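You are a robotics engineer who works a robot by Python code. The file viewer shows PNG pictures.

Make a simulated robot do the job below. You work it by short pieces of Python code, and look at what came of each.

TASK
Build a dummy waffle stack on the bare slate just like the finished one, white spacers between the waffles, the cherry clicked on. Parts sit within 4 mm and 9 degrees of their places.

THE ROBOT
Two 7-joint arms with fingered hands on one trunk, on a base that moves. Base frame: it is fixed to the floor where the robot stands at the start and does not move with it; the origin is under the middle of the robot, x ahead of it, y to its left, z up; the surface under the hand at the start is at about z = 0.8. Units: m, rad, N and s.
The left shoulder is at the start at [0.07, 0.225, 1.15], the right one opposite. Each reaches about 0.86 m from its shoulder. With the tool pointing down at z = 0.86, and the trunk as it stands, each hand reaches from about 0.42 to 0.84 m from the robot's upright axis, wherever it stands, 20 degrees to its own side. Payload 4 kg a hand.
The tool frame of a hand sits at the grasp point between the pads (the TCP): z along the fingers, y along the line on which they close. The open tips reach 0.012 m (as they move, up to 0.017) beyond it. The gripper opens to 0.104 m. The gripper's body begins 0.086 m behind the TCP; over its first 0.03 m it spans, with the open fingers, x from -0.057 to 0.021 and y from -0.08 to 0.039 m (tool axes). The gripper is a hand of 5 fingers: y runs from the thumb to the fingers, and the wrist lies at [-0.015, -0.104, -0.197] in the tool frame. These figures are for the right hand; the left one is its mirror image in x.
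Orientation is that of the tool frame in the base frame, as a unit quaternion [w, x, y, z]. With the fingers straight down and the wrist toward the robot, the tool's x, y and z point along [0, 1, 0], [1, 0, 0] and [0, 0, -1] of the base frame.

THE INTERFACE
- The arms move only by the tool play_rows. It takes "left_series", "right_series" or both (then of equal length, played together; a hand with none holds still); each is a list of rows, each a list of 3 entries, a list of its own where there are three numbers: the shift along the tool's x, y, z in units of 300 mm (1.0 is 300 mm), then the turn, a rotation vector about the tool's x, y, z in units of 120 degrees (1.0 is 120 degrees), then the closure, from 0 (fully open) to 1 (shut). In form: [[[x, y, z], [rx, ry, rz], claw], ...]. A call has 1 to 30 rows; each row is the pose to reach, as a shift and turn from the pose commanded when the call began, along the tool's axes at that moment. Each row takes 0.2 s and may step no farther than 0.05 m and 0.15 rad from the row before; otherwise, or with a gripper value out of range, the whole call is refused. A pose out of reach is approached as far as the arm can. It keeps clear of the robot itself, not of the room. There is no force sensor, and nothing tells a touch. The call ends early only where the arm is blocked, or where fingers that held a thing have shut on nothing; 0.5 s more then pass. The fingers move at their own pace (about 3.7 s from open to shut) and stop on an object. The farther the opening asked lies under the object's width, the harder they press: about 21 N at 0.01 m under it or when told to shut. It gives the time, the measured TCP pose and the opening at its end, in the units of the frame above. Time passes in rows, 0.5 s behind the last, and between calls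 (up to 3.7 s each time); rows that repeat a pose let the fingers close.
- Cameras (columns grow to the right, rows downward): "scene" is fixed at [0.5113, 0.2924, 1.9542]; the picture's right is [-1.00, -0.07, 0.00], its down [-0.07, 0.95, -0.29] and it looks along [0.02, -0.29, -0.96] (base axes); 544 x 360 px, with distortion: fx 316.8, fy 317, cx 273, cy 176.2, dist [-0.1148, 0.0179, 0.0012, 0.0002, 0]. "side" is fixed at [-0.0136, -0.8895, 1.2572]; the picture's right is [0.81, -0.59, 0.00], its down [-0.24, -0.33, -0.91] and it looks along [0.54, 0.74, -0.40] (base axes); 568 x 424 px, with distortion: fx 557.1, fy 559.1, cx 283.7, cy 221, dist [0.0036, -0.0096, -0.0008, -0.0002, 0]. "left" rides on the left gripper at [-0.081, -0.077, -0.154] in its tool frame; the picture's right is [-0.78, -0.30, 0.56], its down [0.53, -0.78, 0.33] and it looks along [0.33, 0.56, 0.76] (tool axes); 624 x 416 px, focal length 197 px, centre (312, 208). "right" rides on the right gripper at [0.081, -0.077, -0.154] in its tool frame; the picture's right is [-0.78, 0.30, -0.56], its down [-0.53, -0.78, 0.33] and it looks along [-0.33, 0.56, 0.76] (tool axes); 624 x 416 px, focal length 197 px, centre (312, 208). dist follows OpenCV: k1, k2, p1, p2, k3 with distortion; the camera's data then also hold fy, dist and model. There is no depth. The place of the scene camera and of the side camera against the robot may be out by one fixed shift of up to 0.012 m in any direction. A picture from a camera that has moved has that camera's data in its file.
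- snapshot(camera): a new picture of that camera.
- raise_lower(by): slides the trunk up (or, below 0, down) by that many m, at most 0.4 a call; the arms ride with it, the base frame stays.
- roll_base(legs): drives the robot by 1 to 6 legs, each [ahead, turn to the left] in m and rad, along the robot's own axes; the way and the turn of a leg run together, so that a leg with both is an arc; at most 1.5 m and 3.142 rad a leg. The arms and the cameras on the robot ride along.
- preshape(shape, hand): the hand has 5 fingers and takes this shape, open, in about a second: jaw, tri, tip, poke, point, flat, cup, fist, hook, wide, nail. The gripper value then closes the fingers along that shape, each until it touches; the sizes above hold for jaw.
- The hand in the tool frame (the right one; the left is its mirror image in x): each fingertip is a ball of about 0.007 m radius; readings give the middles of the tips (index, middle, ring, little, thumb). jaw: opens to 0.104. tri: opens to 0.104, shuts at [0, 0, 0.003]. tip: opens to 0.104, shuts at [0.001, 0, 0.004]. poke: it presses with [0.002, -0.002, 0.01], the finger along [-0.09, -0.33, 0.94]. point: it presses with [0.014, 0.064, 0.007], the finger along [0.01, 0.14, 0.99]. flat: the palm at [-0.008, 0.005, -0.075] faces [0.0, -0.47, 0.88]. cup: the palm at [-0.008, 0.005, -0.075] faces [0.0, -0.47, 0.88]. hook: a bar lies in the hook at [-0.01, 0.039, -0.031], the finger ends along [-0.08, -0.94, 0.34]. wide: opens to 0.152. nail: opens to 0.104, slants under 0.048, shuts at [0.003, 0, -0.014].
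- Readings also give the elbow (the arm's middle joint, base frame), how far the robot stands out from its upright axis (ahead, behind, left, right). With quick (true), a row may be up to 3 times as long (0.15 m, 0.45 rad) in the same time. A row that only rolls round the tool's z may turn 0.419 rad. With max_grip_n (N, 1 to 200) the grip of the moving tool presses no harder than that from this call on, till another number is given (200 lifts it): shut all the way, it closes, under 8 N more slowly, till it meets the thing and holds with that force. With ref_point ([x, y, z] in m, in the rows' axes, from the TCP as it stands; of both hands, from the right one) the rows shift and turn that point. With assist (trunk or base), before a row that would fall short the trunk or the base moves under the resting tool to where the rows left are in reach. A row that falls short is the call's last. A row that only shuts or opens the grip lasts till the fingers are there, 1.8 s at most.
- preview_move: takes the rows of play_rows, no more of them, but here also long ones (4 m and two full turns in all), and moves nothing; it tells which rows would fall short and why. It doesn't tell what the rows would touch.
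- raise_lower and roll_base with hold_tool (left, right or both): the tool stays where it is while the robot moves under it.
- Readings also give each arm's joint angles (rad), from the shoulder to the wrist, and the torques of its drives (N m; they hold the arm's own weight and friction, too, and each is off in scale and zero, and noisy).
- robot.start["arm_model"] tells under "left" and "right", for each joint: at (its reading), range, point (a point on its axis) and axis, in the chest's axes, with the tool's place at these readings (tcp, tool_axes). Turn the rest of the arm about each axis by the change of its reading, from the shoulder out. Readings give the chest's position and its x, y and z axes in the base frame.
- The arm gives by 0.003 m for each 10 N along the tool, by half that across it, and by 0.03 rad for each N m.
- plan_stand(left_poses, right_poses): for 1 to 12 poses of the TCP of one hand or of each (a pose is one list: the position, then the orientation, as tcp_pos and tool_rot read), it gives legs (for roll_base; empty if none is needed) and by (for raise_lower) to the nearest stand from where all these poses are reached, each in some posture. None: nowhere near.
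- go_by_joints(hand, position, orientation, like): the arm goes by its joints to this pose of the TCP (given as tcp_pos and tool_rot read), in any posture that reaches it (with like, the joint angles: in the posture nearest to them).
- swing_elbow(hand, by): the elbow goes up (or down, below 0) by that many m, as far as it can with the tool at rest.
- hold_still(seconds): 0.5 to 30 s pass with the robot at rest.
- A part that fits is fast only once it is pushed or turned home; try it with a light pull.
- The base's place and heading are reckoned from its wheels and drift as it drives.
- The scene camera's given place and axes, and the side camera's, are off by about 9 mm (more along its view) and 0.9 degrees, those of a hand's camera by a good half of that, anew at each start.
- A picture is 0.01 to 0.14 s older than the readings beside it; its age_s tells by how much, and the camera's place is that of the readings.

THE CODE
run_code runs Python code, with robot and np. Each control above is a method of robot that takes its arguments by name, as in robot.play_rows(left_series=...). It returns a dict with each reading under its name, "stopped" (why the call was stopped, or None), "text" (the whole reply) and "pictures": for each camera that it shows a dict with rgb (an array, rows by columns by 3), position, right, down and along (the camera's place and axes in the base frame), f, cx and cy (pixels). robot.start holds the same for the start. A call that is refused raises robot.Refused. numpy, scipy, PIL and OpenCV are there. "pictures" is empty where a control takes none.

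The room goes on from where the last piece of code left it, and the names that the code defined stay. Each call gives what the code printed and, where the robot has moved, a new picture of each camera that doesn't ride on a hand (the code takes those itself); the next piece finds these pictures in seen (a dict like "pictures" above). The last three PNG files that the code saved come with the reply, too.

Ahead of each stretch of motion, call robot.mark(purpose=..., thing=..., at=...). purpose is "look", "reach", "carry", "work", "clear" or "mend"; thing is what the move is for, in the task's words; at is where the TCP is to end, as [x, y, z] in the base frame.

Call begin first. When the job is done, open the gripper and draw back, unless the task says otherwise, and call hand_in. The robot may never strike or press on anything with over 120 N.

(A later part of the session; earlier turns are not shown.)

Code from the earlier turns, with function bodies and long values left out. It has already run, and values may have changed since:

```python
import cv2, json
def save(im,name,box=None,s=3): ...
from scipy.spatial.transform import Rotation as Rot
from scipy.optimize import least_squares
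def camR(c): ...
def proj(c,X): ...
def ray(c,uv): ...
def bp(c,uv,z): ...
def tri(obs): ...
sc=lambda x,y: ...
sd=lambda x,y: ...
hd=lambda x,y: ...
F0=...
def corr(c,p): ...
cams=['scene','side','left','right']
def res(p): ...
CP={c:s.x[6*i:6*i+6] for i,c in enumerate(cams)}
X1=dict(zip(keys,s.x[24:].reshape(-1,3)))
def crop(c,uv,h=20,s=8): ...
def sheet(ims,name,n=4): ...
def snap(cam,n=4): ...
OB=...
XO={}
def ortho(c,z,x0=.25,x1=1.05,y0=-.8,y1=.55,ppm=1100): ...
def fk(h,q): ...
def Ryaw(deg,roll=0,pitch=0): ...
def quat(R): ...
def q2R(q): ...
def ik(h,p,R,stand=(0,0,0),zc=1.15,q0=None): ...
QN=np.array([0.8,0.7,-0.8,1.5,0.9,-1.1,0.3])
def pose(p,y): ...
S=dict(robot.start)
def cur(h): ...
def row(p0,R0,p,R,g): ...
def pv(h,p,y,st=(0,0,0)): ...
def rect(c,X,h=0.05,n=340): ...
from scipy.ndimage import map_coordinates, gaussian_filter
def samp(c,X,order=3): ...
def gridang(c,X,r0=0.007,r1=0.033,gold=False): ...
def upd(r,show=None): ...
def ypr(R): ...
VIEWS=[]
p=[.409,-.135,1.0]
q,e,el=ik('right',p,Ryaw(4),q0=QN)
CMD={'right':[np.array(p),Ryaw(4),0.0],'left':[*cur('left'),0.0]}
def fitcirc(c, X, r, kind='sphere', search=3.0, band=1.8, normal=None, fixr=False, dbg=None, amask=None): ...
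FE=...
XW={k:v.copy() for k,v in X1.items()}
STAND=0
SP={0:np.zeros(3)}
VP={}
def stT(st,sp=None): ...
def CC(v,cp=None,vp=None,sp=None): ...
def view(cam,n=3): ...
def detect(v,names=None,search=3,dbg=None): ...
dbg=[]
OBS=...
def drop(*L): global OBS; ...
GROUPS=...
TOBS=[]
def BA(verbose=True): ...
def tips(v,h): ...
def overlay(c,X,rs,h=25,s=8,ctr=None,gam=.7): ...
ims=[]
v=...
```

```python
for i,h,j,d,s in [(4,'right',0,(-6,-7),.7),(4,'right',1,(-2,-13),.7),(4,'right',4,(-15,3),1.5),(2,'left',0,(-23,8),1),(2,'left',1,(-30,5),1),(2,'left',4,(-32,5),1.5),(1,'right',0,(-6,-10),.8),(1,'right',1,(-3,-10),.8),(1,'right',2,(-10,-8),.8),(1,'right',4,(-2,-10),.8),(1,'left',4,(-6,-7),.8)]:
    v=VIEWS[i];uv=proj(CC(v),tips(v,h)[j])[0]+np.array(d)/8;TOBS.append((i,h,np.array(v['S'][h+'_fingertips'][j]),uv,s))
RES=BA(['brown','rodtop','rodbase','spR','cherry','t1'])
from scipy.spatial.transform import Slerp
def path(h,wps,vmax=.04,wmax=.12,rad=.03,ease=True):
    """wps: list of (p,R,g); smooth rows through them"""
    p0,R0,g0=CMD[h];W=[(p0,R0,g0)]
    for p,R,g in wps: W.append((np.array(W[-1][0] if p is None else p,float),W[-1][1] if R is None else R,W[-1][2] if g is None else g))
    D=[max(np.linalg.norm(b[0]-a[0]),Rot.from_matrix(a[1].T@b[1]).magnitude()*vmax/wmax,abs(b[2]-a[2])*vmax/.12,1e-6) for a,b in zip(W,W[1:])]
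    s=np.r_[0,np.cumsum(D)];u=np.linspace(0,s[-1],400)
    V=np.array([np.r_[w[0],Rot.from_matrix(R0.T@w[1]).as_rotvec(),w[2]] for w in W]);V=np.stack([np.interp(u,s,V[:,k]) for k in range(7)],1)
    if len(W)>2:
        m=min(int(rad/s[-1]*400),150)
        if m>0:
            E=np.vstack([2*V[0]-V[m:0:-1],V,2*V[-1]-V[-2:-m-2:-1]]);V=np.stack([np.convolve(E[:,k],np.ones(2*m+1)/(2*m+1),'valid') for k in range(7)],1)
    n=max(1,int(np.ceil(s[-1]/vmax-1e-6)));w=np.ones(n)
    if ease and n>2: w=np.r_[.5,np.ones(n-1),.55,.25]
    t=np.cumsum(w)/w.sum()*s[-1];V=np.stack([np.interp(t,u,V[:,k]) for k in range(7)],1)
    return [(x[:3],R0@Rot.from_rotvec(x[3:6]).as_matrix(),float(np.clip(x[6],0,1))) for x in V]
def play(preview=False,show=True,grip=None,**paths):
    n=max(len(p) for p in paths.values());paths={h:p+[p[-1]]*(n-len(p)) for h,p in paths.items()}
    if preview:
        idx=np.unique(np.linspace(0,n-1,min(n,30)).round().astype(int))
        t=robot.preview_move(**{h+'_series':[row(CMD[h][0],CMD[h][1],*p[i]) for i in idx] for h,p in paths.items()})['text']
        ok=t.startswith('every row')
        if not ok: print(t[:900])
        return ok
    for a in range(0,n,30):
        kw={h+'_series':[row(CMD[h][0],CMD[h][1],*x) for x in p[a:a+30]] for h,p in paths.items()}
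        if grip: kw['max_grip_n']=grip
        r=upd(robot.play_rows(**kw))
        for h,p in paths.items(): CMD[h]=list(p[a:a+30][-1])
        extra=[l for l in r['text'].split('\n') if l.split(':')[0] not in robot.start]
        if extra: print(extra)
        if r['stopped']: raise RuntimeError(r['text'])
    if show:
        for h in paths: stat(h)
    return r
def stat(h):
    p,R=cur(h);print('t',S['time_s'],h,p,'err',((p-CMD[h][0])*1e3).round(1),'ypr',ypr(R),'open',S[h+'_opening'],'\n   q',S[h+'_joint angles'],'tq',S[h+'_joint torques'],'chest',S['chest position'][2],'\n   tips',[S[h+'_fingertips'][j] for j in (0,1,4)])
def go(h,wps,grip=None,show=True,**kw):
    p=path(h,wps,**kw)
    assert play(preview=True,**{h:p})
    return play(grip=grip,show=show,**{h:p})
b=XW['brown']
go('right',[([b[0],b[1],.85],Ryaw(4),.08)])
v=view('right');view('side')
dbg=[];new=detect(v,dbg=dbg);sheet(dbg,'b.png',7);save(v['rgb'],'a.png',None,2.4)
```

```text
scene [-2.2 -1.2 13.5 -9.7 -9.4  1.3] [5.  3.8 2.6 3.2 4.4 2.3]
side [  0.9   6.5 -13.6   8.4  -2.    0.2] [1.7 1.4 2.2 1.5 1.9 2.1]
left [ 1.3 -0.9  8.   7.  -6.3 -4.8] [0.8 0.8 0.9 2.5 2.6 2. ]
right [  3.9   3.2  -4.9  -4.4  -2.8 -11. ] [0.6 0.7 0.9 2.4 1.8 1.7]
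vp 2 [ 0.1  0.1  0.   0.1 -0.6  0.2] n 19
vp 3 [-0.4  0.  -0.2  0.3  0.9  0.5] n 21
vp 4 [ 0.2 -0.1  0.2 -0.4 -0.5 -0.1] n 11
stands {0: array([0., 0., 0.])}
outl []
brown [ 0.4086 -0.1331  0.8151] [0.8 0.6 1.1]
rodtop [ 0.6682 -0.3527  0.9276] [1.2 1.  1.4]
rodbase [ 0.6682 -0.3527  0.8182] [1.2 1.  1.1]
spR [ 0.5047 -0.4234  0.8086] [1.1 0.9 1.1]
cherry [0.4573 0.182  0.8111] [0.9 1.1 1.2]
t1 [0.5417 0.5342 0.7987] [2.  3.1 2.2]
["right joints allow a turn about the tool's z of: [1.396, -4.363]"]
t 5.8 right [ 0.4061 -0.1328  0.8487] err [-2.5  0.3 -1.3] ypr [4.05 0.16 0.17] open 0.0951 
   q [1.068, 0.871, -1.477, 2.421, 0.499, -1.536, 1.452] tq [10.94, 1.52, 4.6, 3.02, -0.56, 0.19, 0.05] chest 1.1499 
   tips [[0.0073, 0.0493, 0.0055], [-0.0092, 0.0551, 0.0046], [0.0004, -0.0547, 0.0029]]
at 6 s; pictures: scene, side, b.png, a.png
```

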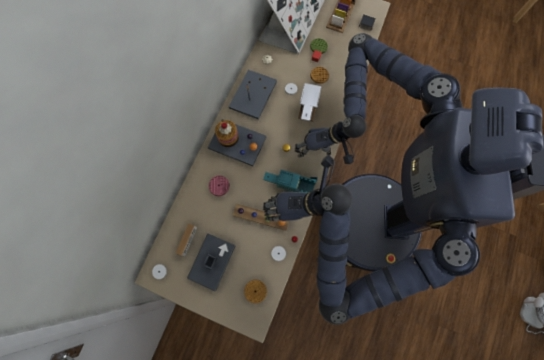

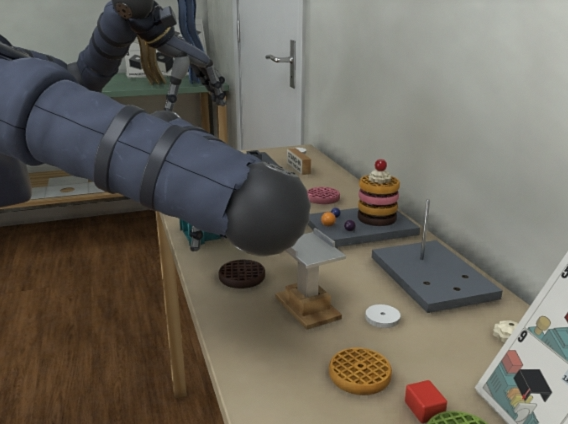

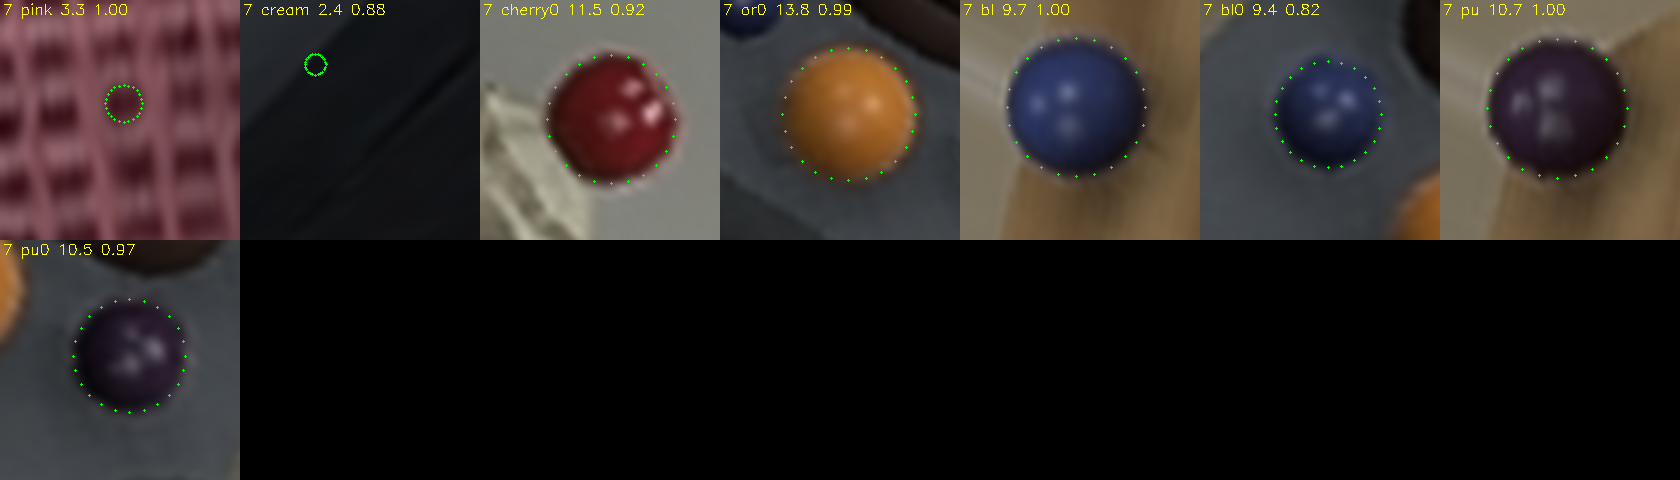

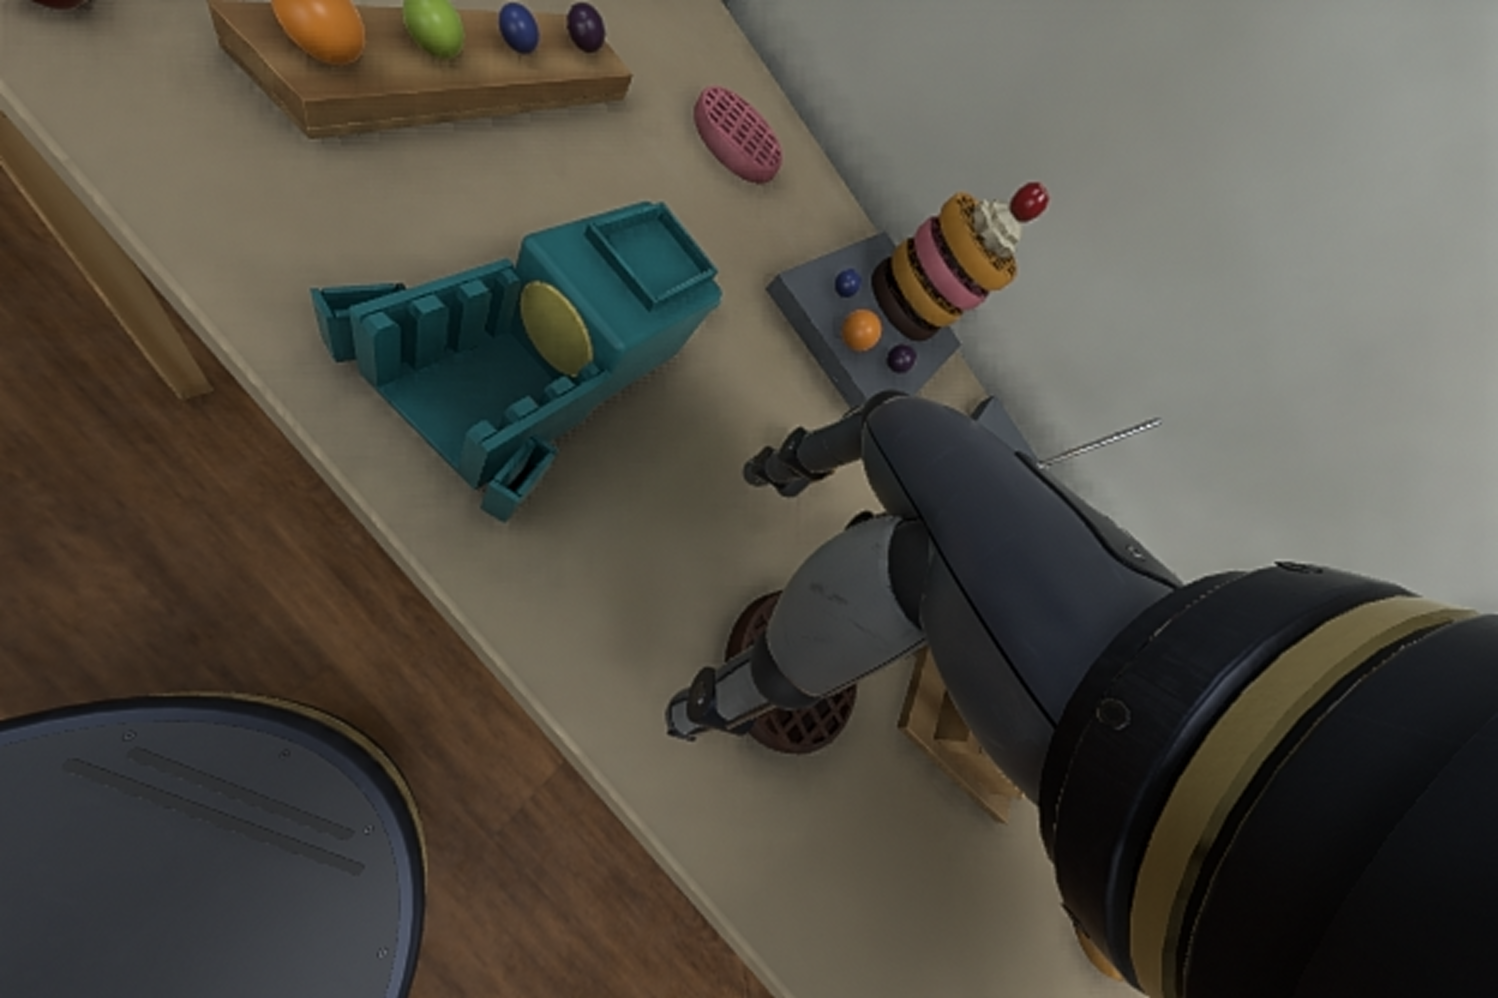

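```python
OBS+=[o for o in new if o['k'] not in('cream','pink')]
vs_=view('side');vc_=view('scene');vl_=view('left')
def diffim(a,b): return np.clip(np.abs(a['rgb'].astype(int)-b['rgb'])*3,0,255).astype(np.uint8)
save(np.hstack([vc_['rgb'][0:340,130:400],diffim(vc_,VIEWS[6])[0:340,130:400]]),'a.png',None,3)
save(vs_['rgb'],'b.png',(170,210,410,340),6)
save(vl_['rgb'],'c.png',None,2.4)
print(bp(CC(vs_),[242,269],.815),S['right_elbow'])
RES=BA(['brown','rodtop'])
for k,v in OB.items():
    if k=='card1': v={c:v[c] for c in('side','right')}
    XO[k]=tri([(CC(VIEWS[cams.index(c)]),uv) for c,uv in v.items()])[0];print(k,XO[k])
print([bp(CC(VIEWS[1]),sd(*u),.80) for u in [(511,622),(621,729),(741,696)]])
```

```text
[ 0.4044 -0.1969  0.815 ] [0.2688, -0.4647, 1.0399]
scene [-2.  -1.6 16.2 -9.3 -9.2  0.8] [5.  3.8 2.4 3.1 4.4 2.2]
side [  1.6   6.1 -10.9   8.9  -2.8  -0.1] [1.7 1.4 1.9 1.4 1.8 2. ]
left [ 1.5 -1.   7.8  7.1 -5.6 -5.3] [0.8 0.8 0.9 2.4 2.5 2. ]
right [  3.9   3.1  -4.5  -4.5  -3.1 -11.8] [0.6 0.7 0.8 2.2 1.6 1.5]
vp 2 [ 0.1  0.  -0.   0.  -0.6  0.2] n 19
vp 3 [-0.3  0.1 -0.1  0.6  0.7  0.5] n 21
vp 4 [ 0.2 -0.4  0.5 -0.6 -1.  -0.6] n 11
vp 7 [-0.1  0.3 -0.4 -0.2  0.8  0.7] n 6
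stands {0: array([0., 0., 0.])}
outl []
brown [ 0.4086 -0.1334  0.8163] [0.7 0.6 0.9]
rodtop [ 0.6674 -0.3524  0.9285] [1.1 1.  1.3]
g1 [ 0.4553 -0.39    0.905 ]
g2 [ 0.3941 -0.3821  0.9055]
g3 [ 0.4315 -0.237   0.9039]
g4 [ 0.4623 -0.2415  0.9045]
g5 [ 0.4687 -0.3031  0.91  ]
gpin [ 0.445  -0.2519  0.9214]
card1 [ 0.4814 -0.6029  0.8075]
red [ 0.407  -0.5854  0.8272]
green [ 0.3963 -0.6624  0.7948]
knob [ 0.5083 -0.1539  0.8326]
sign1 [0.8565 0.2615 0.8423]
sign2 [0.8291 0.1575 0.8404]
teal1 [ 0.5195 -0.0583  0.8572]
teal2 [ 0.3869 -0.0512  0.8284]
cream [ 0.6152 -0.5587  0.8209]
[array([ 0.4132, -0.2817,  0.8   ]), array([ 0.4014, -0.3765,  0.8   ]), array([ 0.4571, -0.3872,  0.8   ])]
at 6 s; pictures: a.png, b.png, c.png
```

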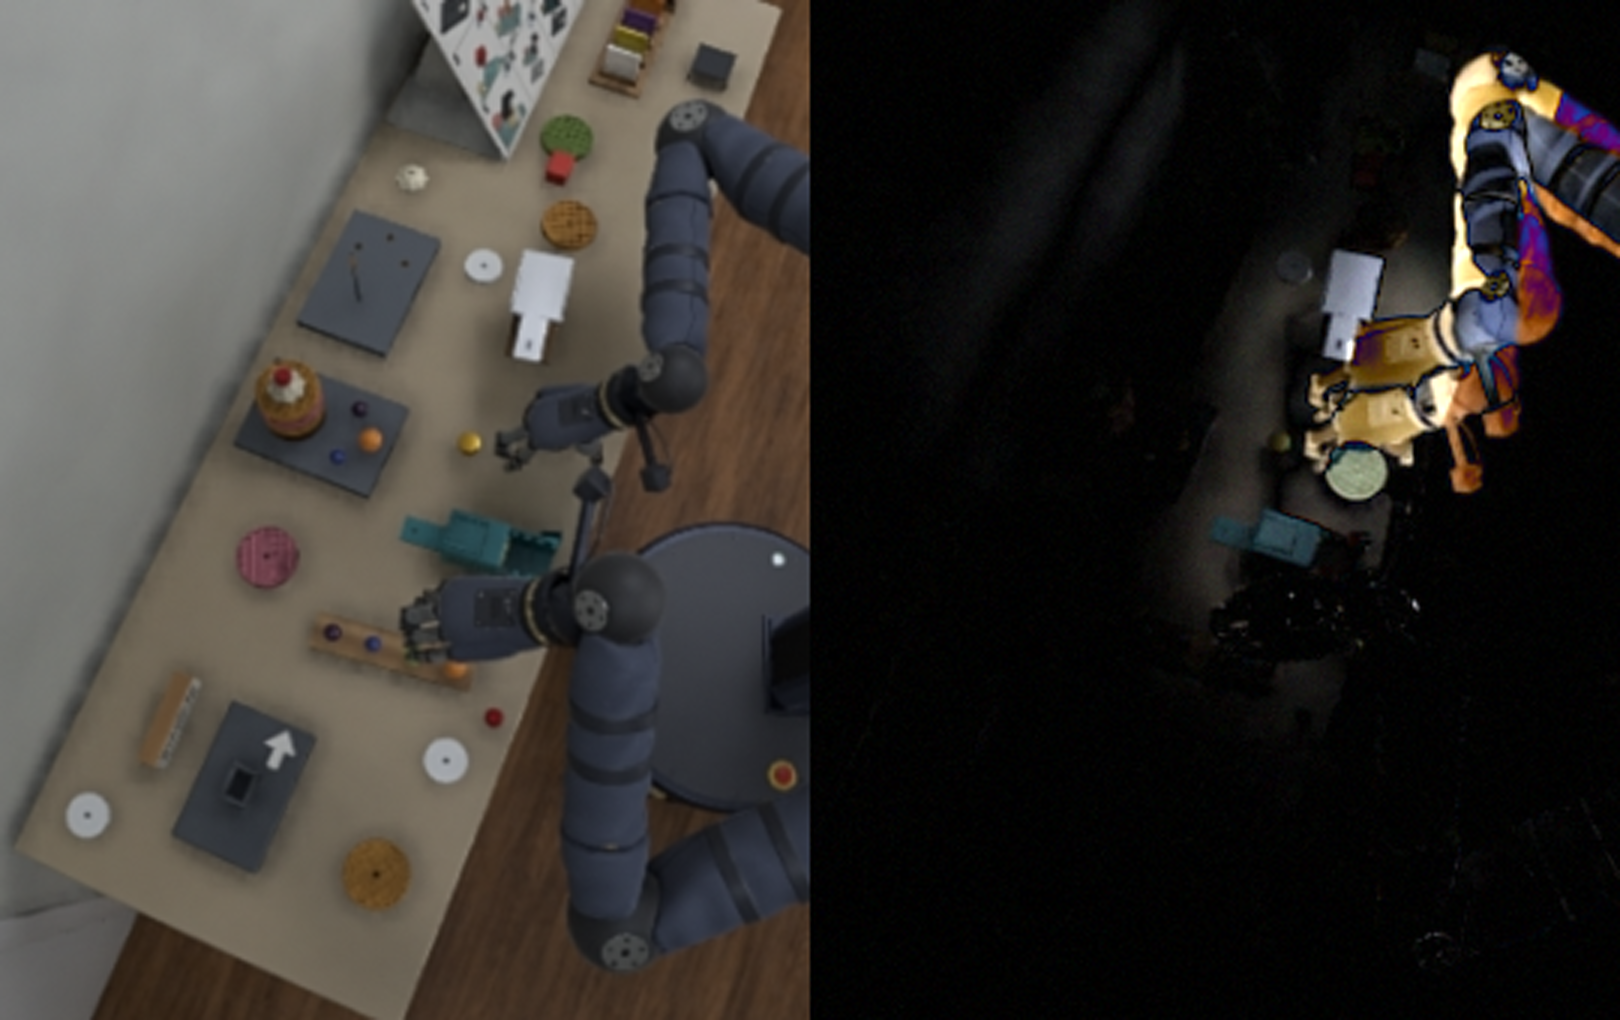

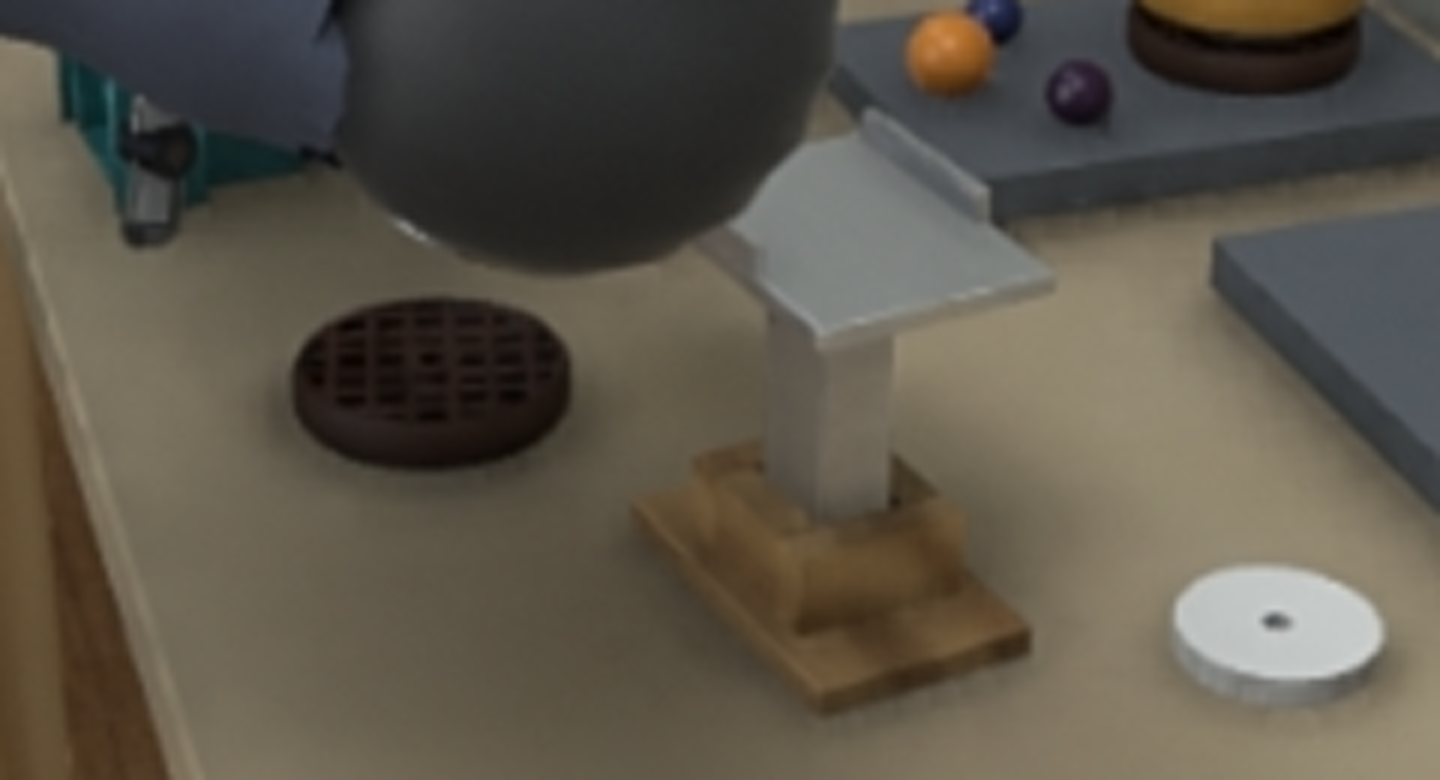

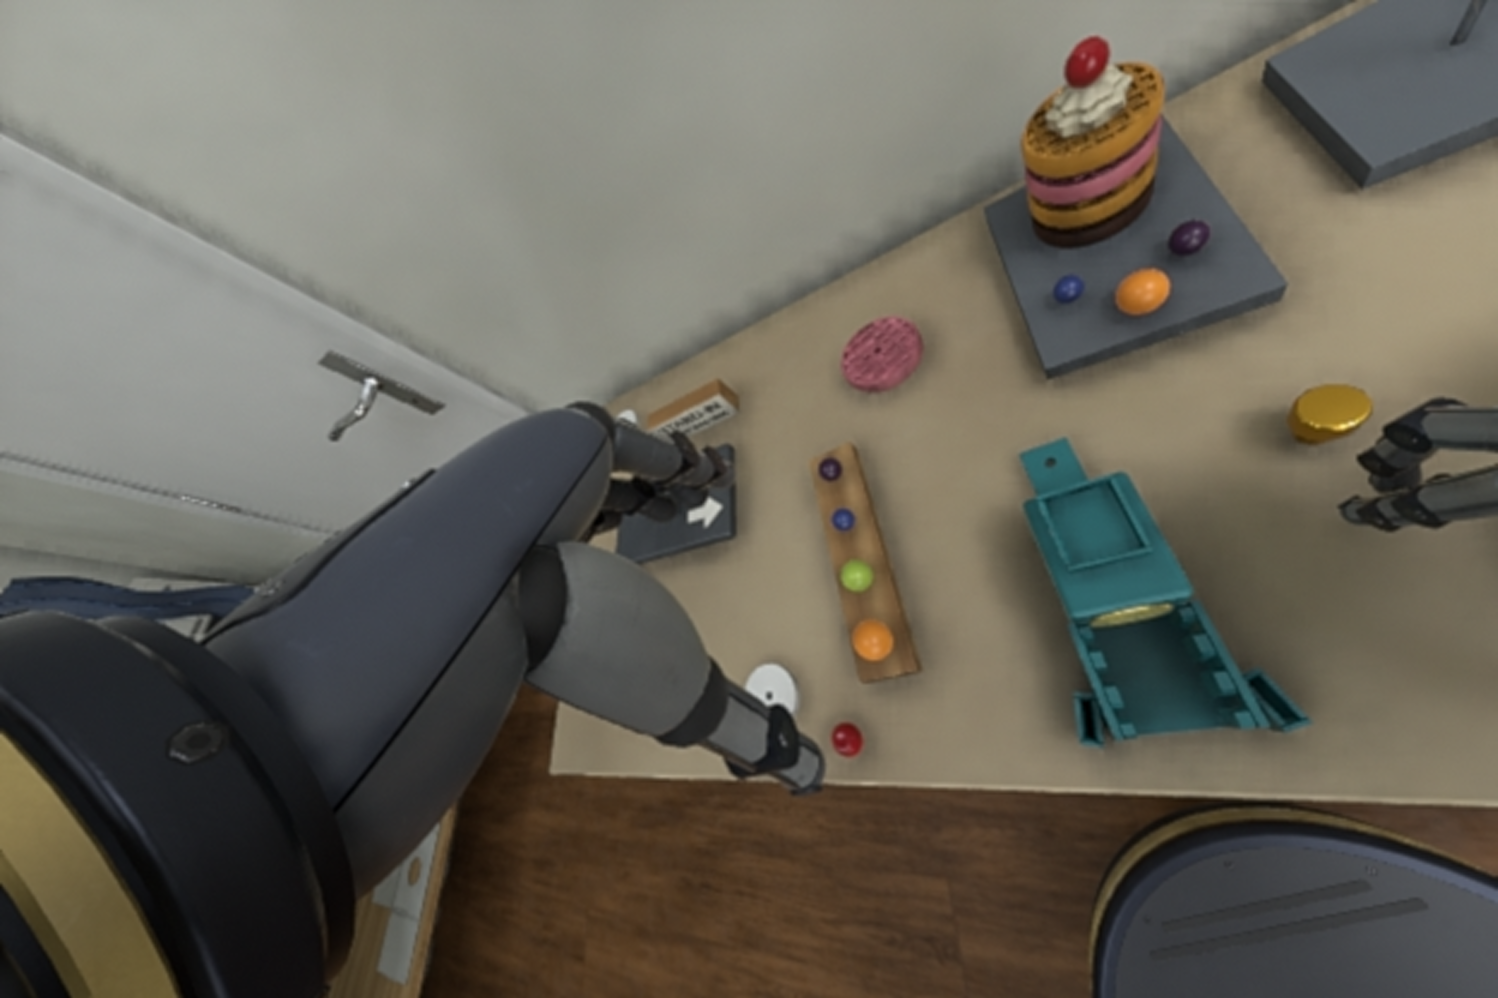

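```python
FE.pop('brown')
dbg=[];cs=CC(vs_);f=fitcirc(cs,bp(cs,[241.3,269.3],.8163),.0033,'hole',1,dbg=dbg);print(f)
b=f['X'];print(gridang(cs,b))
cr=CC(VIEWS[7])
sheet([overlay(c,[b,b-[0,0,.0145],b],[-.0375,-.0375,-.0033],45,7) for c in (cs,cr)],'a.png',2)
Rg=Ryaw(28,-11,-1.2);pg=np.r_[b[:2]-(Rg@[-.0003,0,.0065])[:2],.8168]
for k in ('g3','g4','gpin','knob'): print(k,Rg.T@(XO[k]-pg),Rg.T@(XO[k]-pg-[0,0,.02]))
print(play(preview=True,right=path('right',[(pg+[-.002,.004,.02],Rg,None),(pg,Rg,None)])),ik('right',pg,Rg,q0=np.array(S['right_joint angles'])))
```

```text
{'X': array([ 0.4029, -0.1976,  0.8163]), 'uv': array([241.2631, 269.3011]), 'r': np.float64(0.00297734809944677), 'inl': np.float64(1.0), 'ang': np.float64(0.003199508195804079), 'g': 10.780634514091208, 'px': np.float64(0.0024004432733522956)}
(np.float64(-31.0), np.float64(54.9))
g3 [-0.0655  0.0085 -0.0758] [-0.0617  0.0081 -0.0562]
g4 [-0.0837  0.0335 -0.0724] [-0.0799  0.0331 -0.0528]
gpin [-0.088   0.0137 -0.0892] [-0.0842  0.0133 -0.0696]
knob [-0.0152  0.1139 -0.0107] [-0.0114  0.1135  0.0089]
True (array([ 0.9621,  1.1463, -1.5085,  2.4159,  0.3812, -1.1386,  0.9347]), np.float64(0.0016569352140604946), array([ 0.197 , -0.5174,  1.0631]))
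at 6 s; pictures: scene, side, a.png
```

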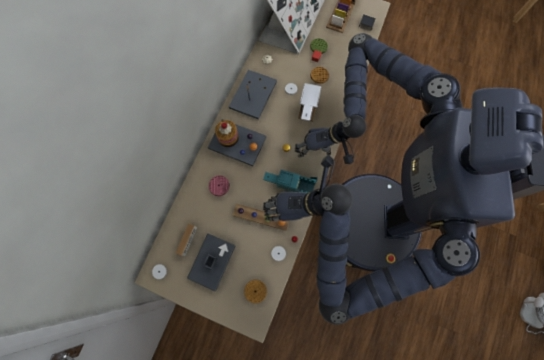

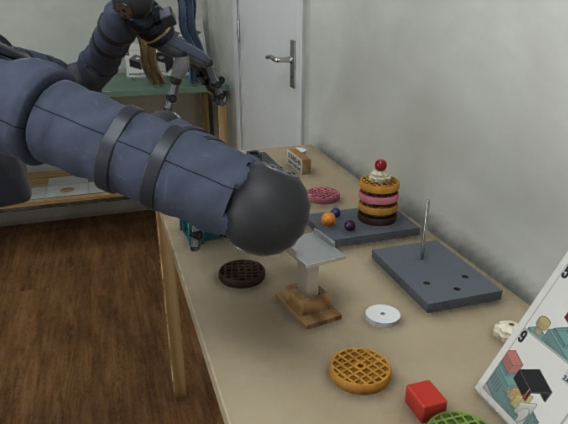

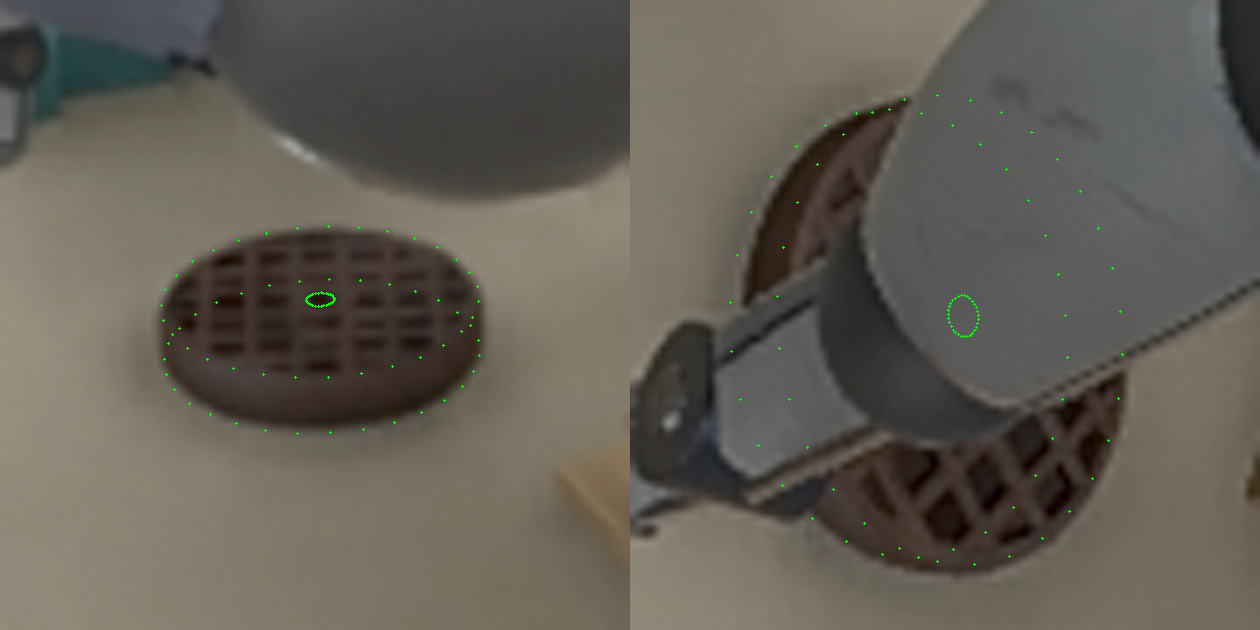

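```python
Rg=Ryaw(23,-12,-1.2);pg=np.r_[b[:2]-(Rg@[-.0003,0,.0065])[:2],.8168]
robot.mark(purpose='reach',thing='brown waffle',at=pg.tolist())
go('right',[(pg+[-.004,.018,.024],Rg,None),(pg+[0,.003,.016],Rg,None)],vmax=.025,rad=.01)
v=view('right');vs_=view('side');vc_=view('scene')
dbg=[];new=detect(v,[k for k in FE if FE[k][0]=='sphere'],dbg=dbg);f=fitcirc(CC(v),b,.0033,'hole',4,dbg=dbg);print(f)
sheet(dbg,'b.png',7);save(v['rgb'],'a.png',None,2.4);save(vs_['rgb'],'c.png',(170,160,410,340),5)
```

```text
["right joints allow a turn about the tool's z of: [0.873, -4.363]"]
t 7.5 right [ 0.4004 -0.1945  0.831 ] err [-1.7 -1.4 -1.8] ypr [ 23.23  -0.99 -11.72] open 0.0951 
   q [1.094, 1.105, -1.607, 2.452, 0.391, -1.264, 1.061] tq [9.16, 2.17, 4.35, 3.12, -0.62, 0.24, 0.12] chest 1.1501 
   tips [[0.0073, 0.0493, 0.0055], [-0.0092, 0.0551, 0.0046], [0.0004, -0.0547, 0.0029]]
{'X': array([ 0.398 , -0.1928,  0.8163]), 'uv': array([295.069, 242.757]), 'r': np.float64(0.004475227429611893), 'inl': np.float64(0.75), 'ang': np.float64(0.021531820188243116), 'g': 9.567928026226404, 'px': np.float64(0.0011948673521672624)}
at 8 s; pictures: scene, side, b.png, a.png, c.png
```

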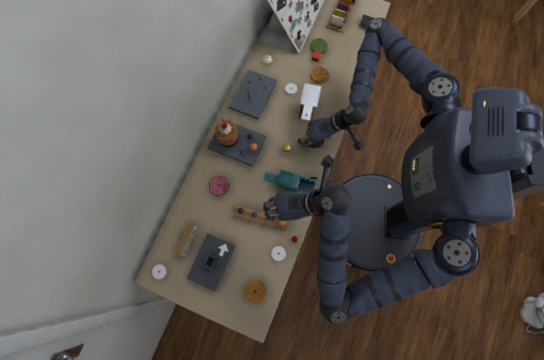

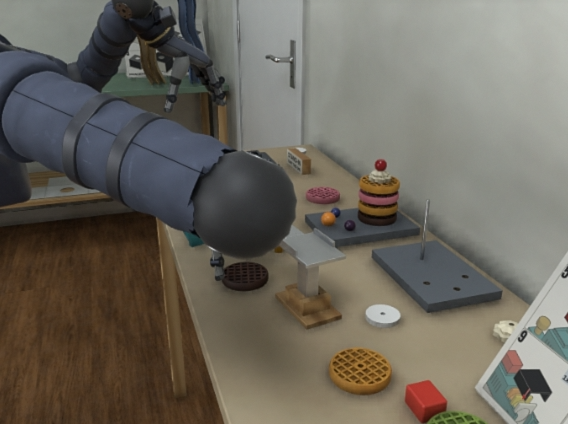

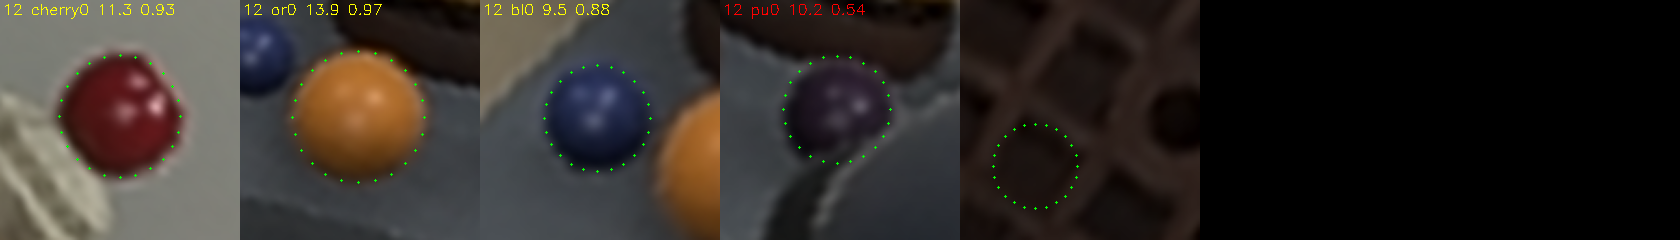

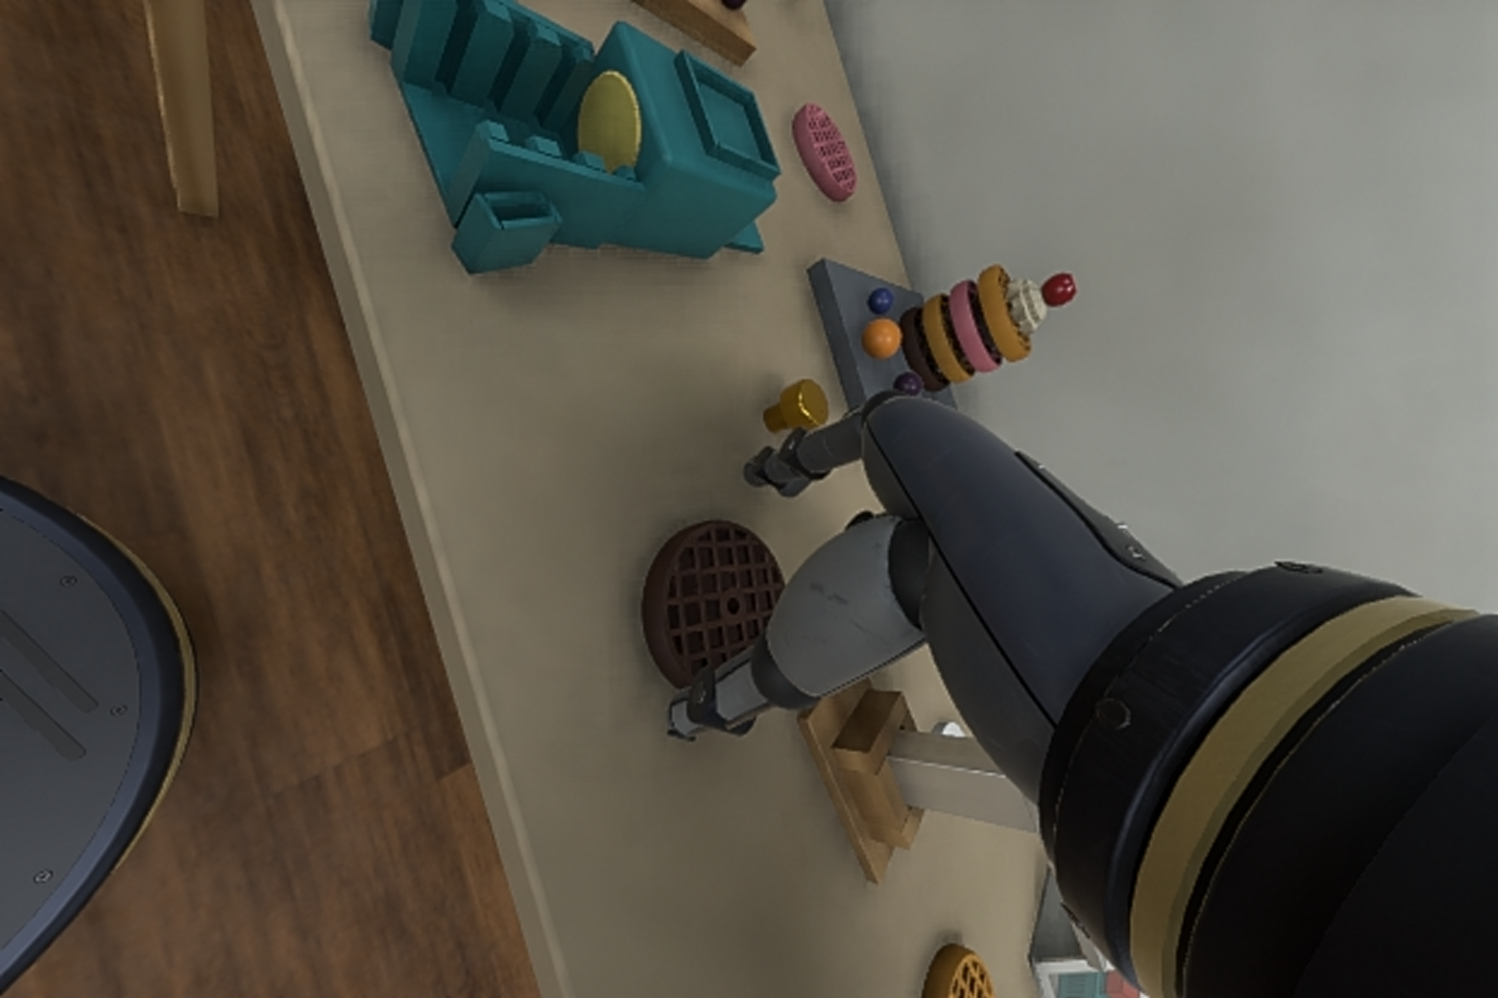

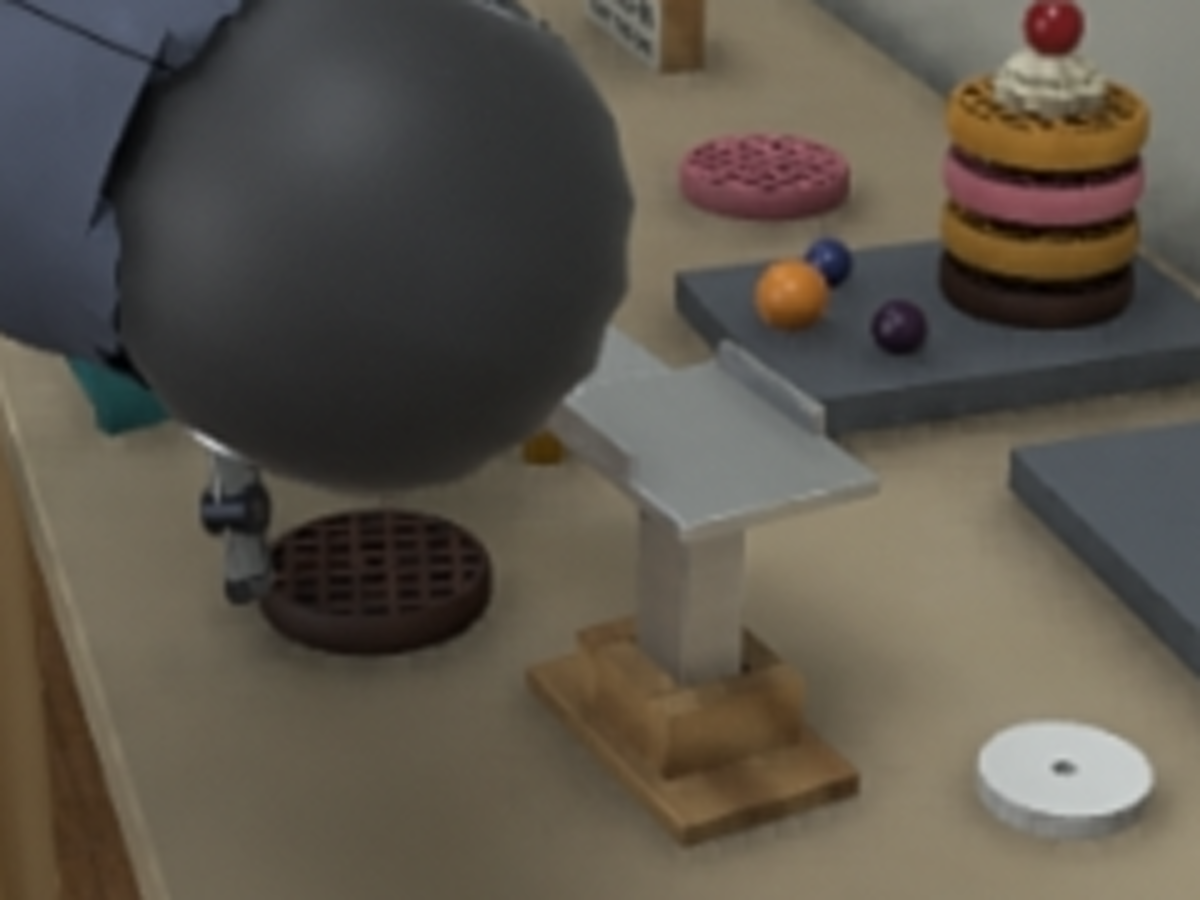

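```python
OBS+=new
cr=CC(v);cs=CC(vs_);dbg=[]
f=fitcirc(cr,bp(cr,hd(733,605),.8163),.0033,'hole',1,dbg=dbg);f2=fitcirc(cs,f['X'],.0033,'hole',1,dbg=dbg)
print(f['X'],f2['X'],tri([(cr,f['uv']),(cs,f2['uv'])]),gridang(cs,f['X']))
b=f['X'];XW['brown2']=b.copy();OBS+=[dict(v=v['id'],k='brown2',uv=f['uv'],s=.3),dict(v=vs_['id'],k='brown2',uv=f2['uv'],s=.3)];GROUPS[1].append('brown2')
edge=np.array([XO['g3'],XO['g4'],XO['gpin'],[.428,-.265,.904],[.425,-.29,.904],[.406,-.295,.912]])
def dots(c,X,ctr,h,s):
    uv0=np.round(proj(c,ctr)[0]);im=crop(c,uv0,h,s);im=(255*(im/255.)**.6).astype(np.uint8)
    for x,col in X:
        for uv in proj(c,x): cv2.circle(im,tuple(int(a) for a in (uv-uv0+h+.5)*s),3,col,-1)
    return im
cand=[]
for (y,ro),col in zip([(40,-12),(60,-12),(75,-12)],[(255,0,0),(0,255,0),(0,255,255)]):
    Rg=Ryaw(y,ro,-1.2);pg=np.r_[b[:2]-(Rg@[-.0003,0,.0065])[:2],.8168];E=(edge-pg)@Rg;cand.append((E,col));print(y,ro,(E*1e3).round().tolist())
ims=[]
for i,h,hh,s in [(1,'right',70,4),(1,'left',56,5),(10,'right',35,8),(0,'left',40,7)]:
    w=VIEWS[i];p=np.array(w['S'][h+'_tcp_pos']);R=q2R(w['S'][h+'_tool_rot']);m=np.array([1 if h=='right' else -1,1,1])
    ims.append(dots(CC(w),[(p+(E[[0,3,5]]*m)@R.T,col) for E,col in cand],p+R@[0,0,-.07],hh,s))
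sheet(ims,'a.png',2);save(vc_['rgb'],'b.png',(275,80,375,170),10)
```

```text
[ 0.4029 -0.2083  0.8163] [ 0.4025 -0.208   0.8163] (array([ 0.4026, -0.2082,  0.8165]), [array([-0.1,  0.1]), array([ 0.1, -0.1])]) (np.float64(-31.0), np.float64(100.0))
40 -12 [[-59.0, 5.0, -76.0], [-82.0, 26.0, -72.0], [-83.0, 6.0, -89.0], [-78.0, -16.0, -73.0], [-95.0, -34.0, -70.0], [-88.0, -52.0, -80.0]]
60 -12 [[-58.0, -9.0, -77.0], [-86.0, 3.0, -71.0], [-80.0, -15.0, -90.0], [-69.0, -35.0, -75.0], [-78.0, -58.0, -74.0], [-66.0, -72.0, -85.0]]
75 -12 [[-54.0, -19.0, -78.0], [-84.0, -15.0, -72.0], [-74.0, -29.0, -92.0], [-58.0, -46.0, -78.0], [-61.0, -71.0, -78.0], [-46.0, -81.0, -89.0]]
at 8 s; pictures: a.png, b.png
```

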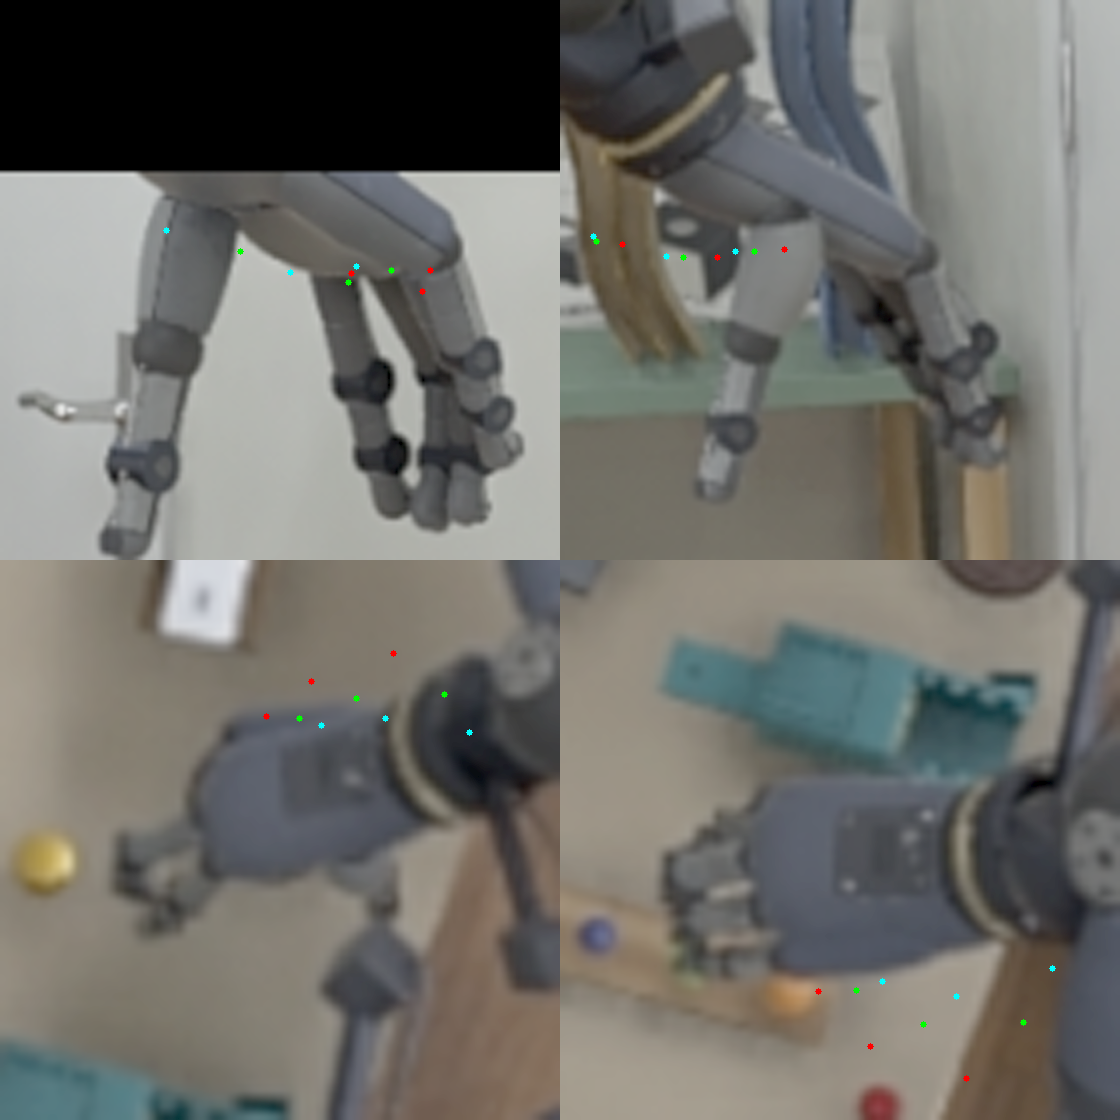

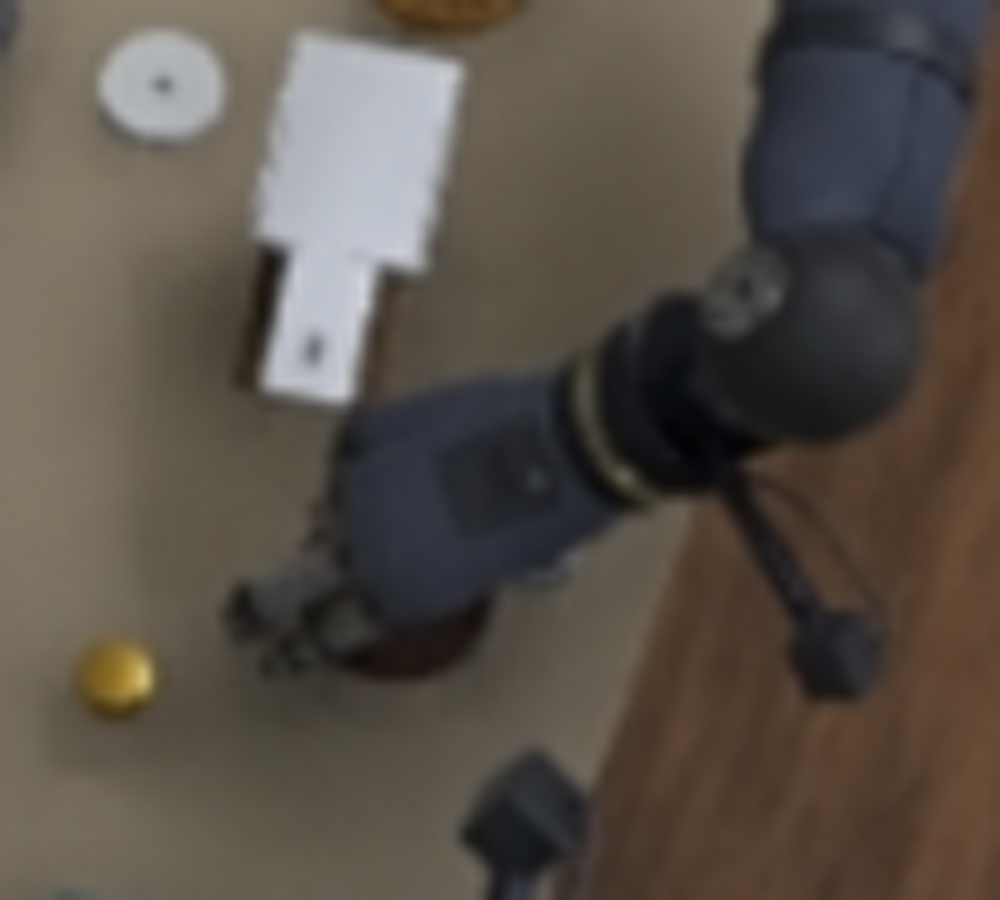

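```python
Rg=Ryaw(45,-14,-1.2);pg=np.r_[b[:2]-(Rg@[-.0015,0,.0065])[:2],.8168]
err=cur('right')[0]-CMD['right'][0]
robot.mark(purpose='reach',thing='brown waffle',at=pg.tolist())
go('right',[(pg-err+[-.002,.005,.008],Rg,None),(pg-err,Rg,None)],vmax=.02,rad=.004)
v=view('right');vs_=view('side');vc_=view('scene');cr=CC(v)
dbg=[];new=detect(v,[k for k in FE if FE[k][0]=='sphere'],dbg=dbg);f=fitcirc(cr,b,.0033,'hole',2,dbg=dbg);print(f)
sheet(dbg,'b.png',7);save(v['rgb'],'a.png',None,2.4);sheet([crop(vs_,(270,265),60,5),crop(vc_,(320,125),30,10)],'c.png',2)
```

```text
["right joints allow a turn about the tool's z of: [1.222, -4.363]"]
t 9.1 right [ 0.4036 -0.2061  0.82  ] err [ 1.2 -1.2  1.4] ypr [ 45.26  -1.34 -14.11] open 0.0951 
   q [1.121, 1.253, -1.663, 2.391, 0.482, -0.855, 0.627] tq [8.19, 2.75, 4.53, 3.1, -0.25, 0.52, 0.08] chest 1.1501 
   tips [[0.0073, 0.0493, 0.0055], [-0.0092, 0.0551, 0.0046], [0.0004, -0.0547, 0.0029]]
{'X': array([ 0.4014, -0.2069,  0.8163]), 'uv': array([305.6042, 241.8222]), 'r': np.float64(0.0034665033220793655), 'inl': np.float64(1.0), 'ang': np.float64(0.017642475164795227), 'g': 14.49857660059569, 'px': np.float64(0.0011700517412162167)}
at 9 s; pictures: scene, side, b.png, a.png, c.png
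```

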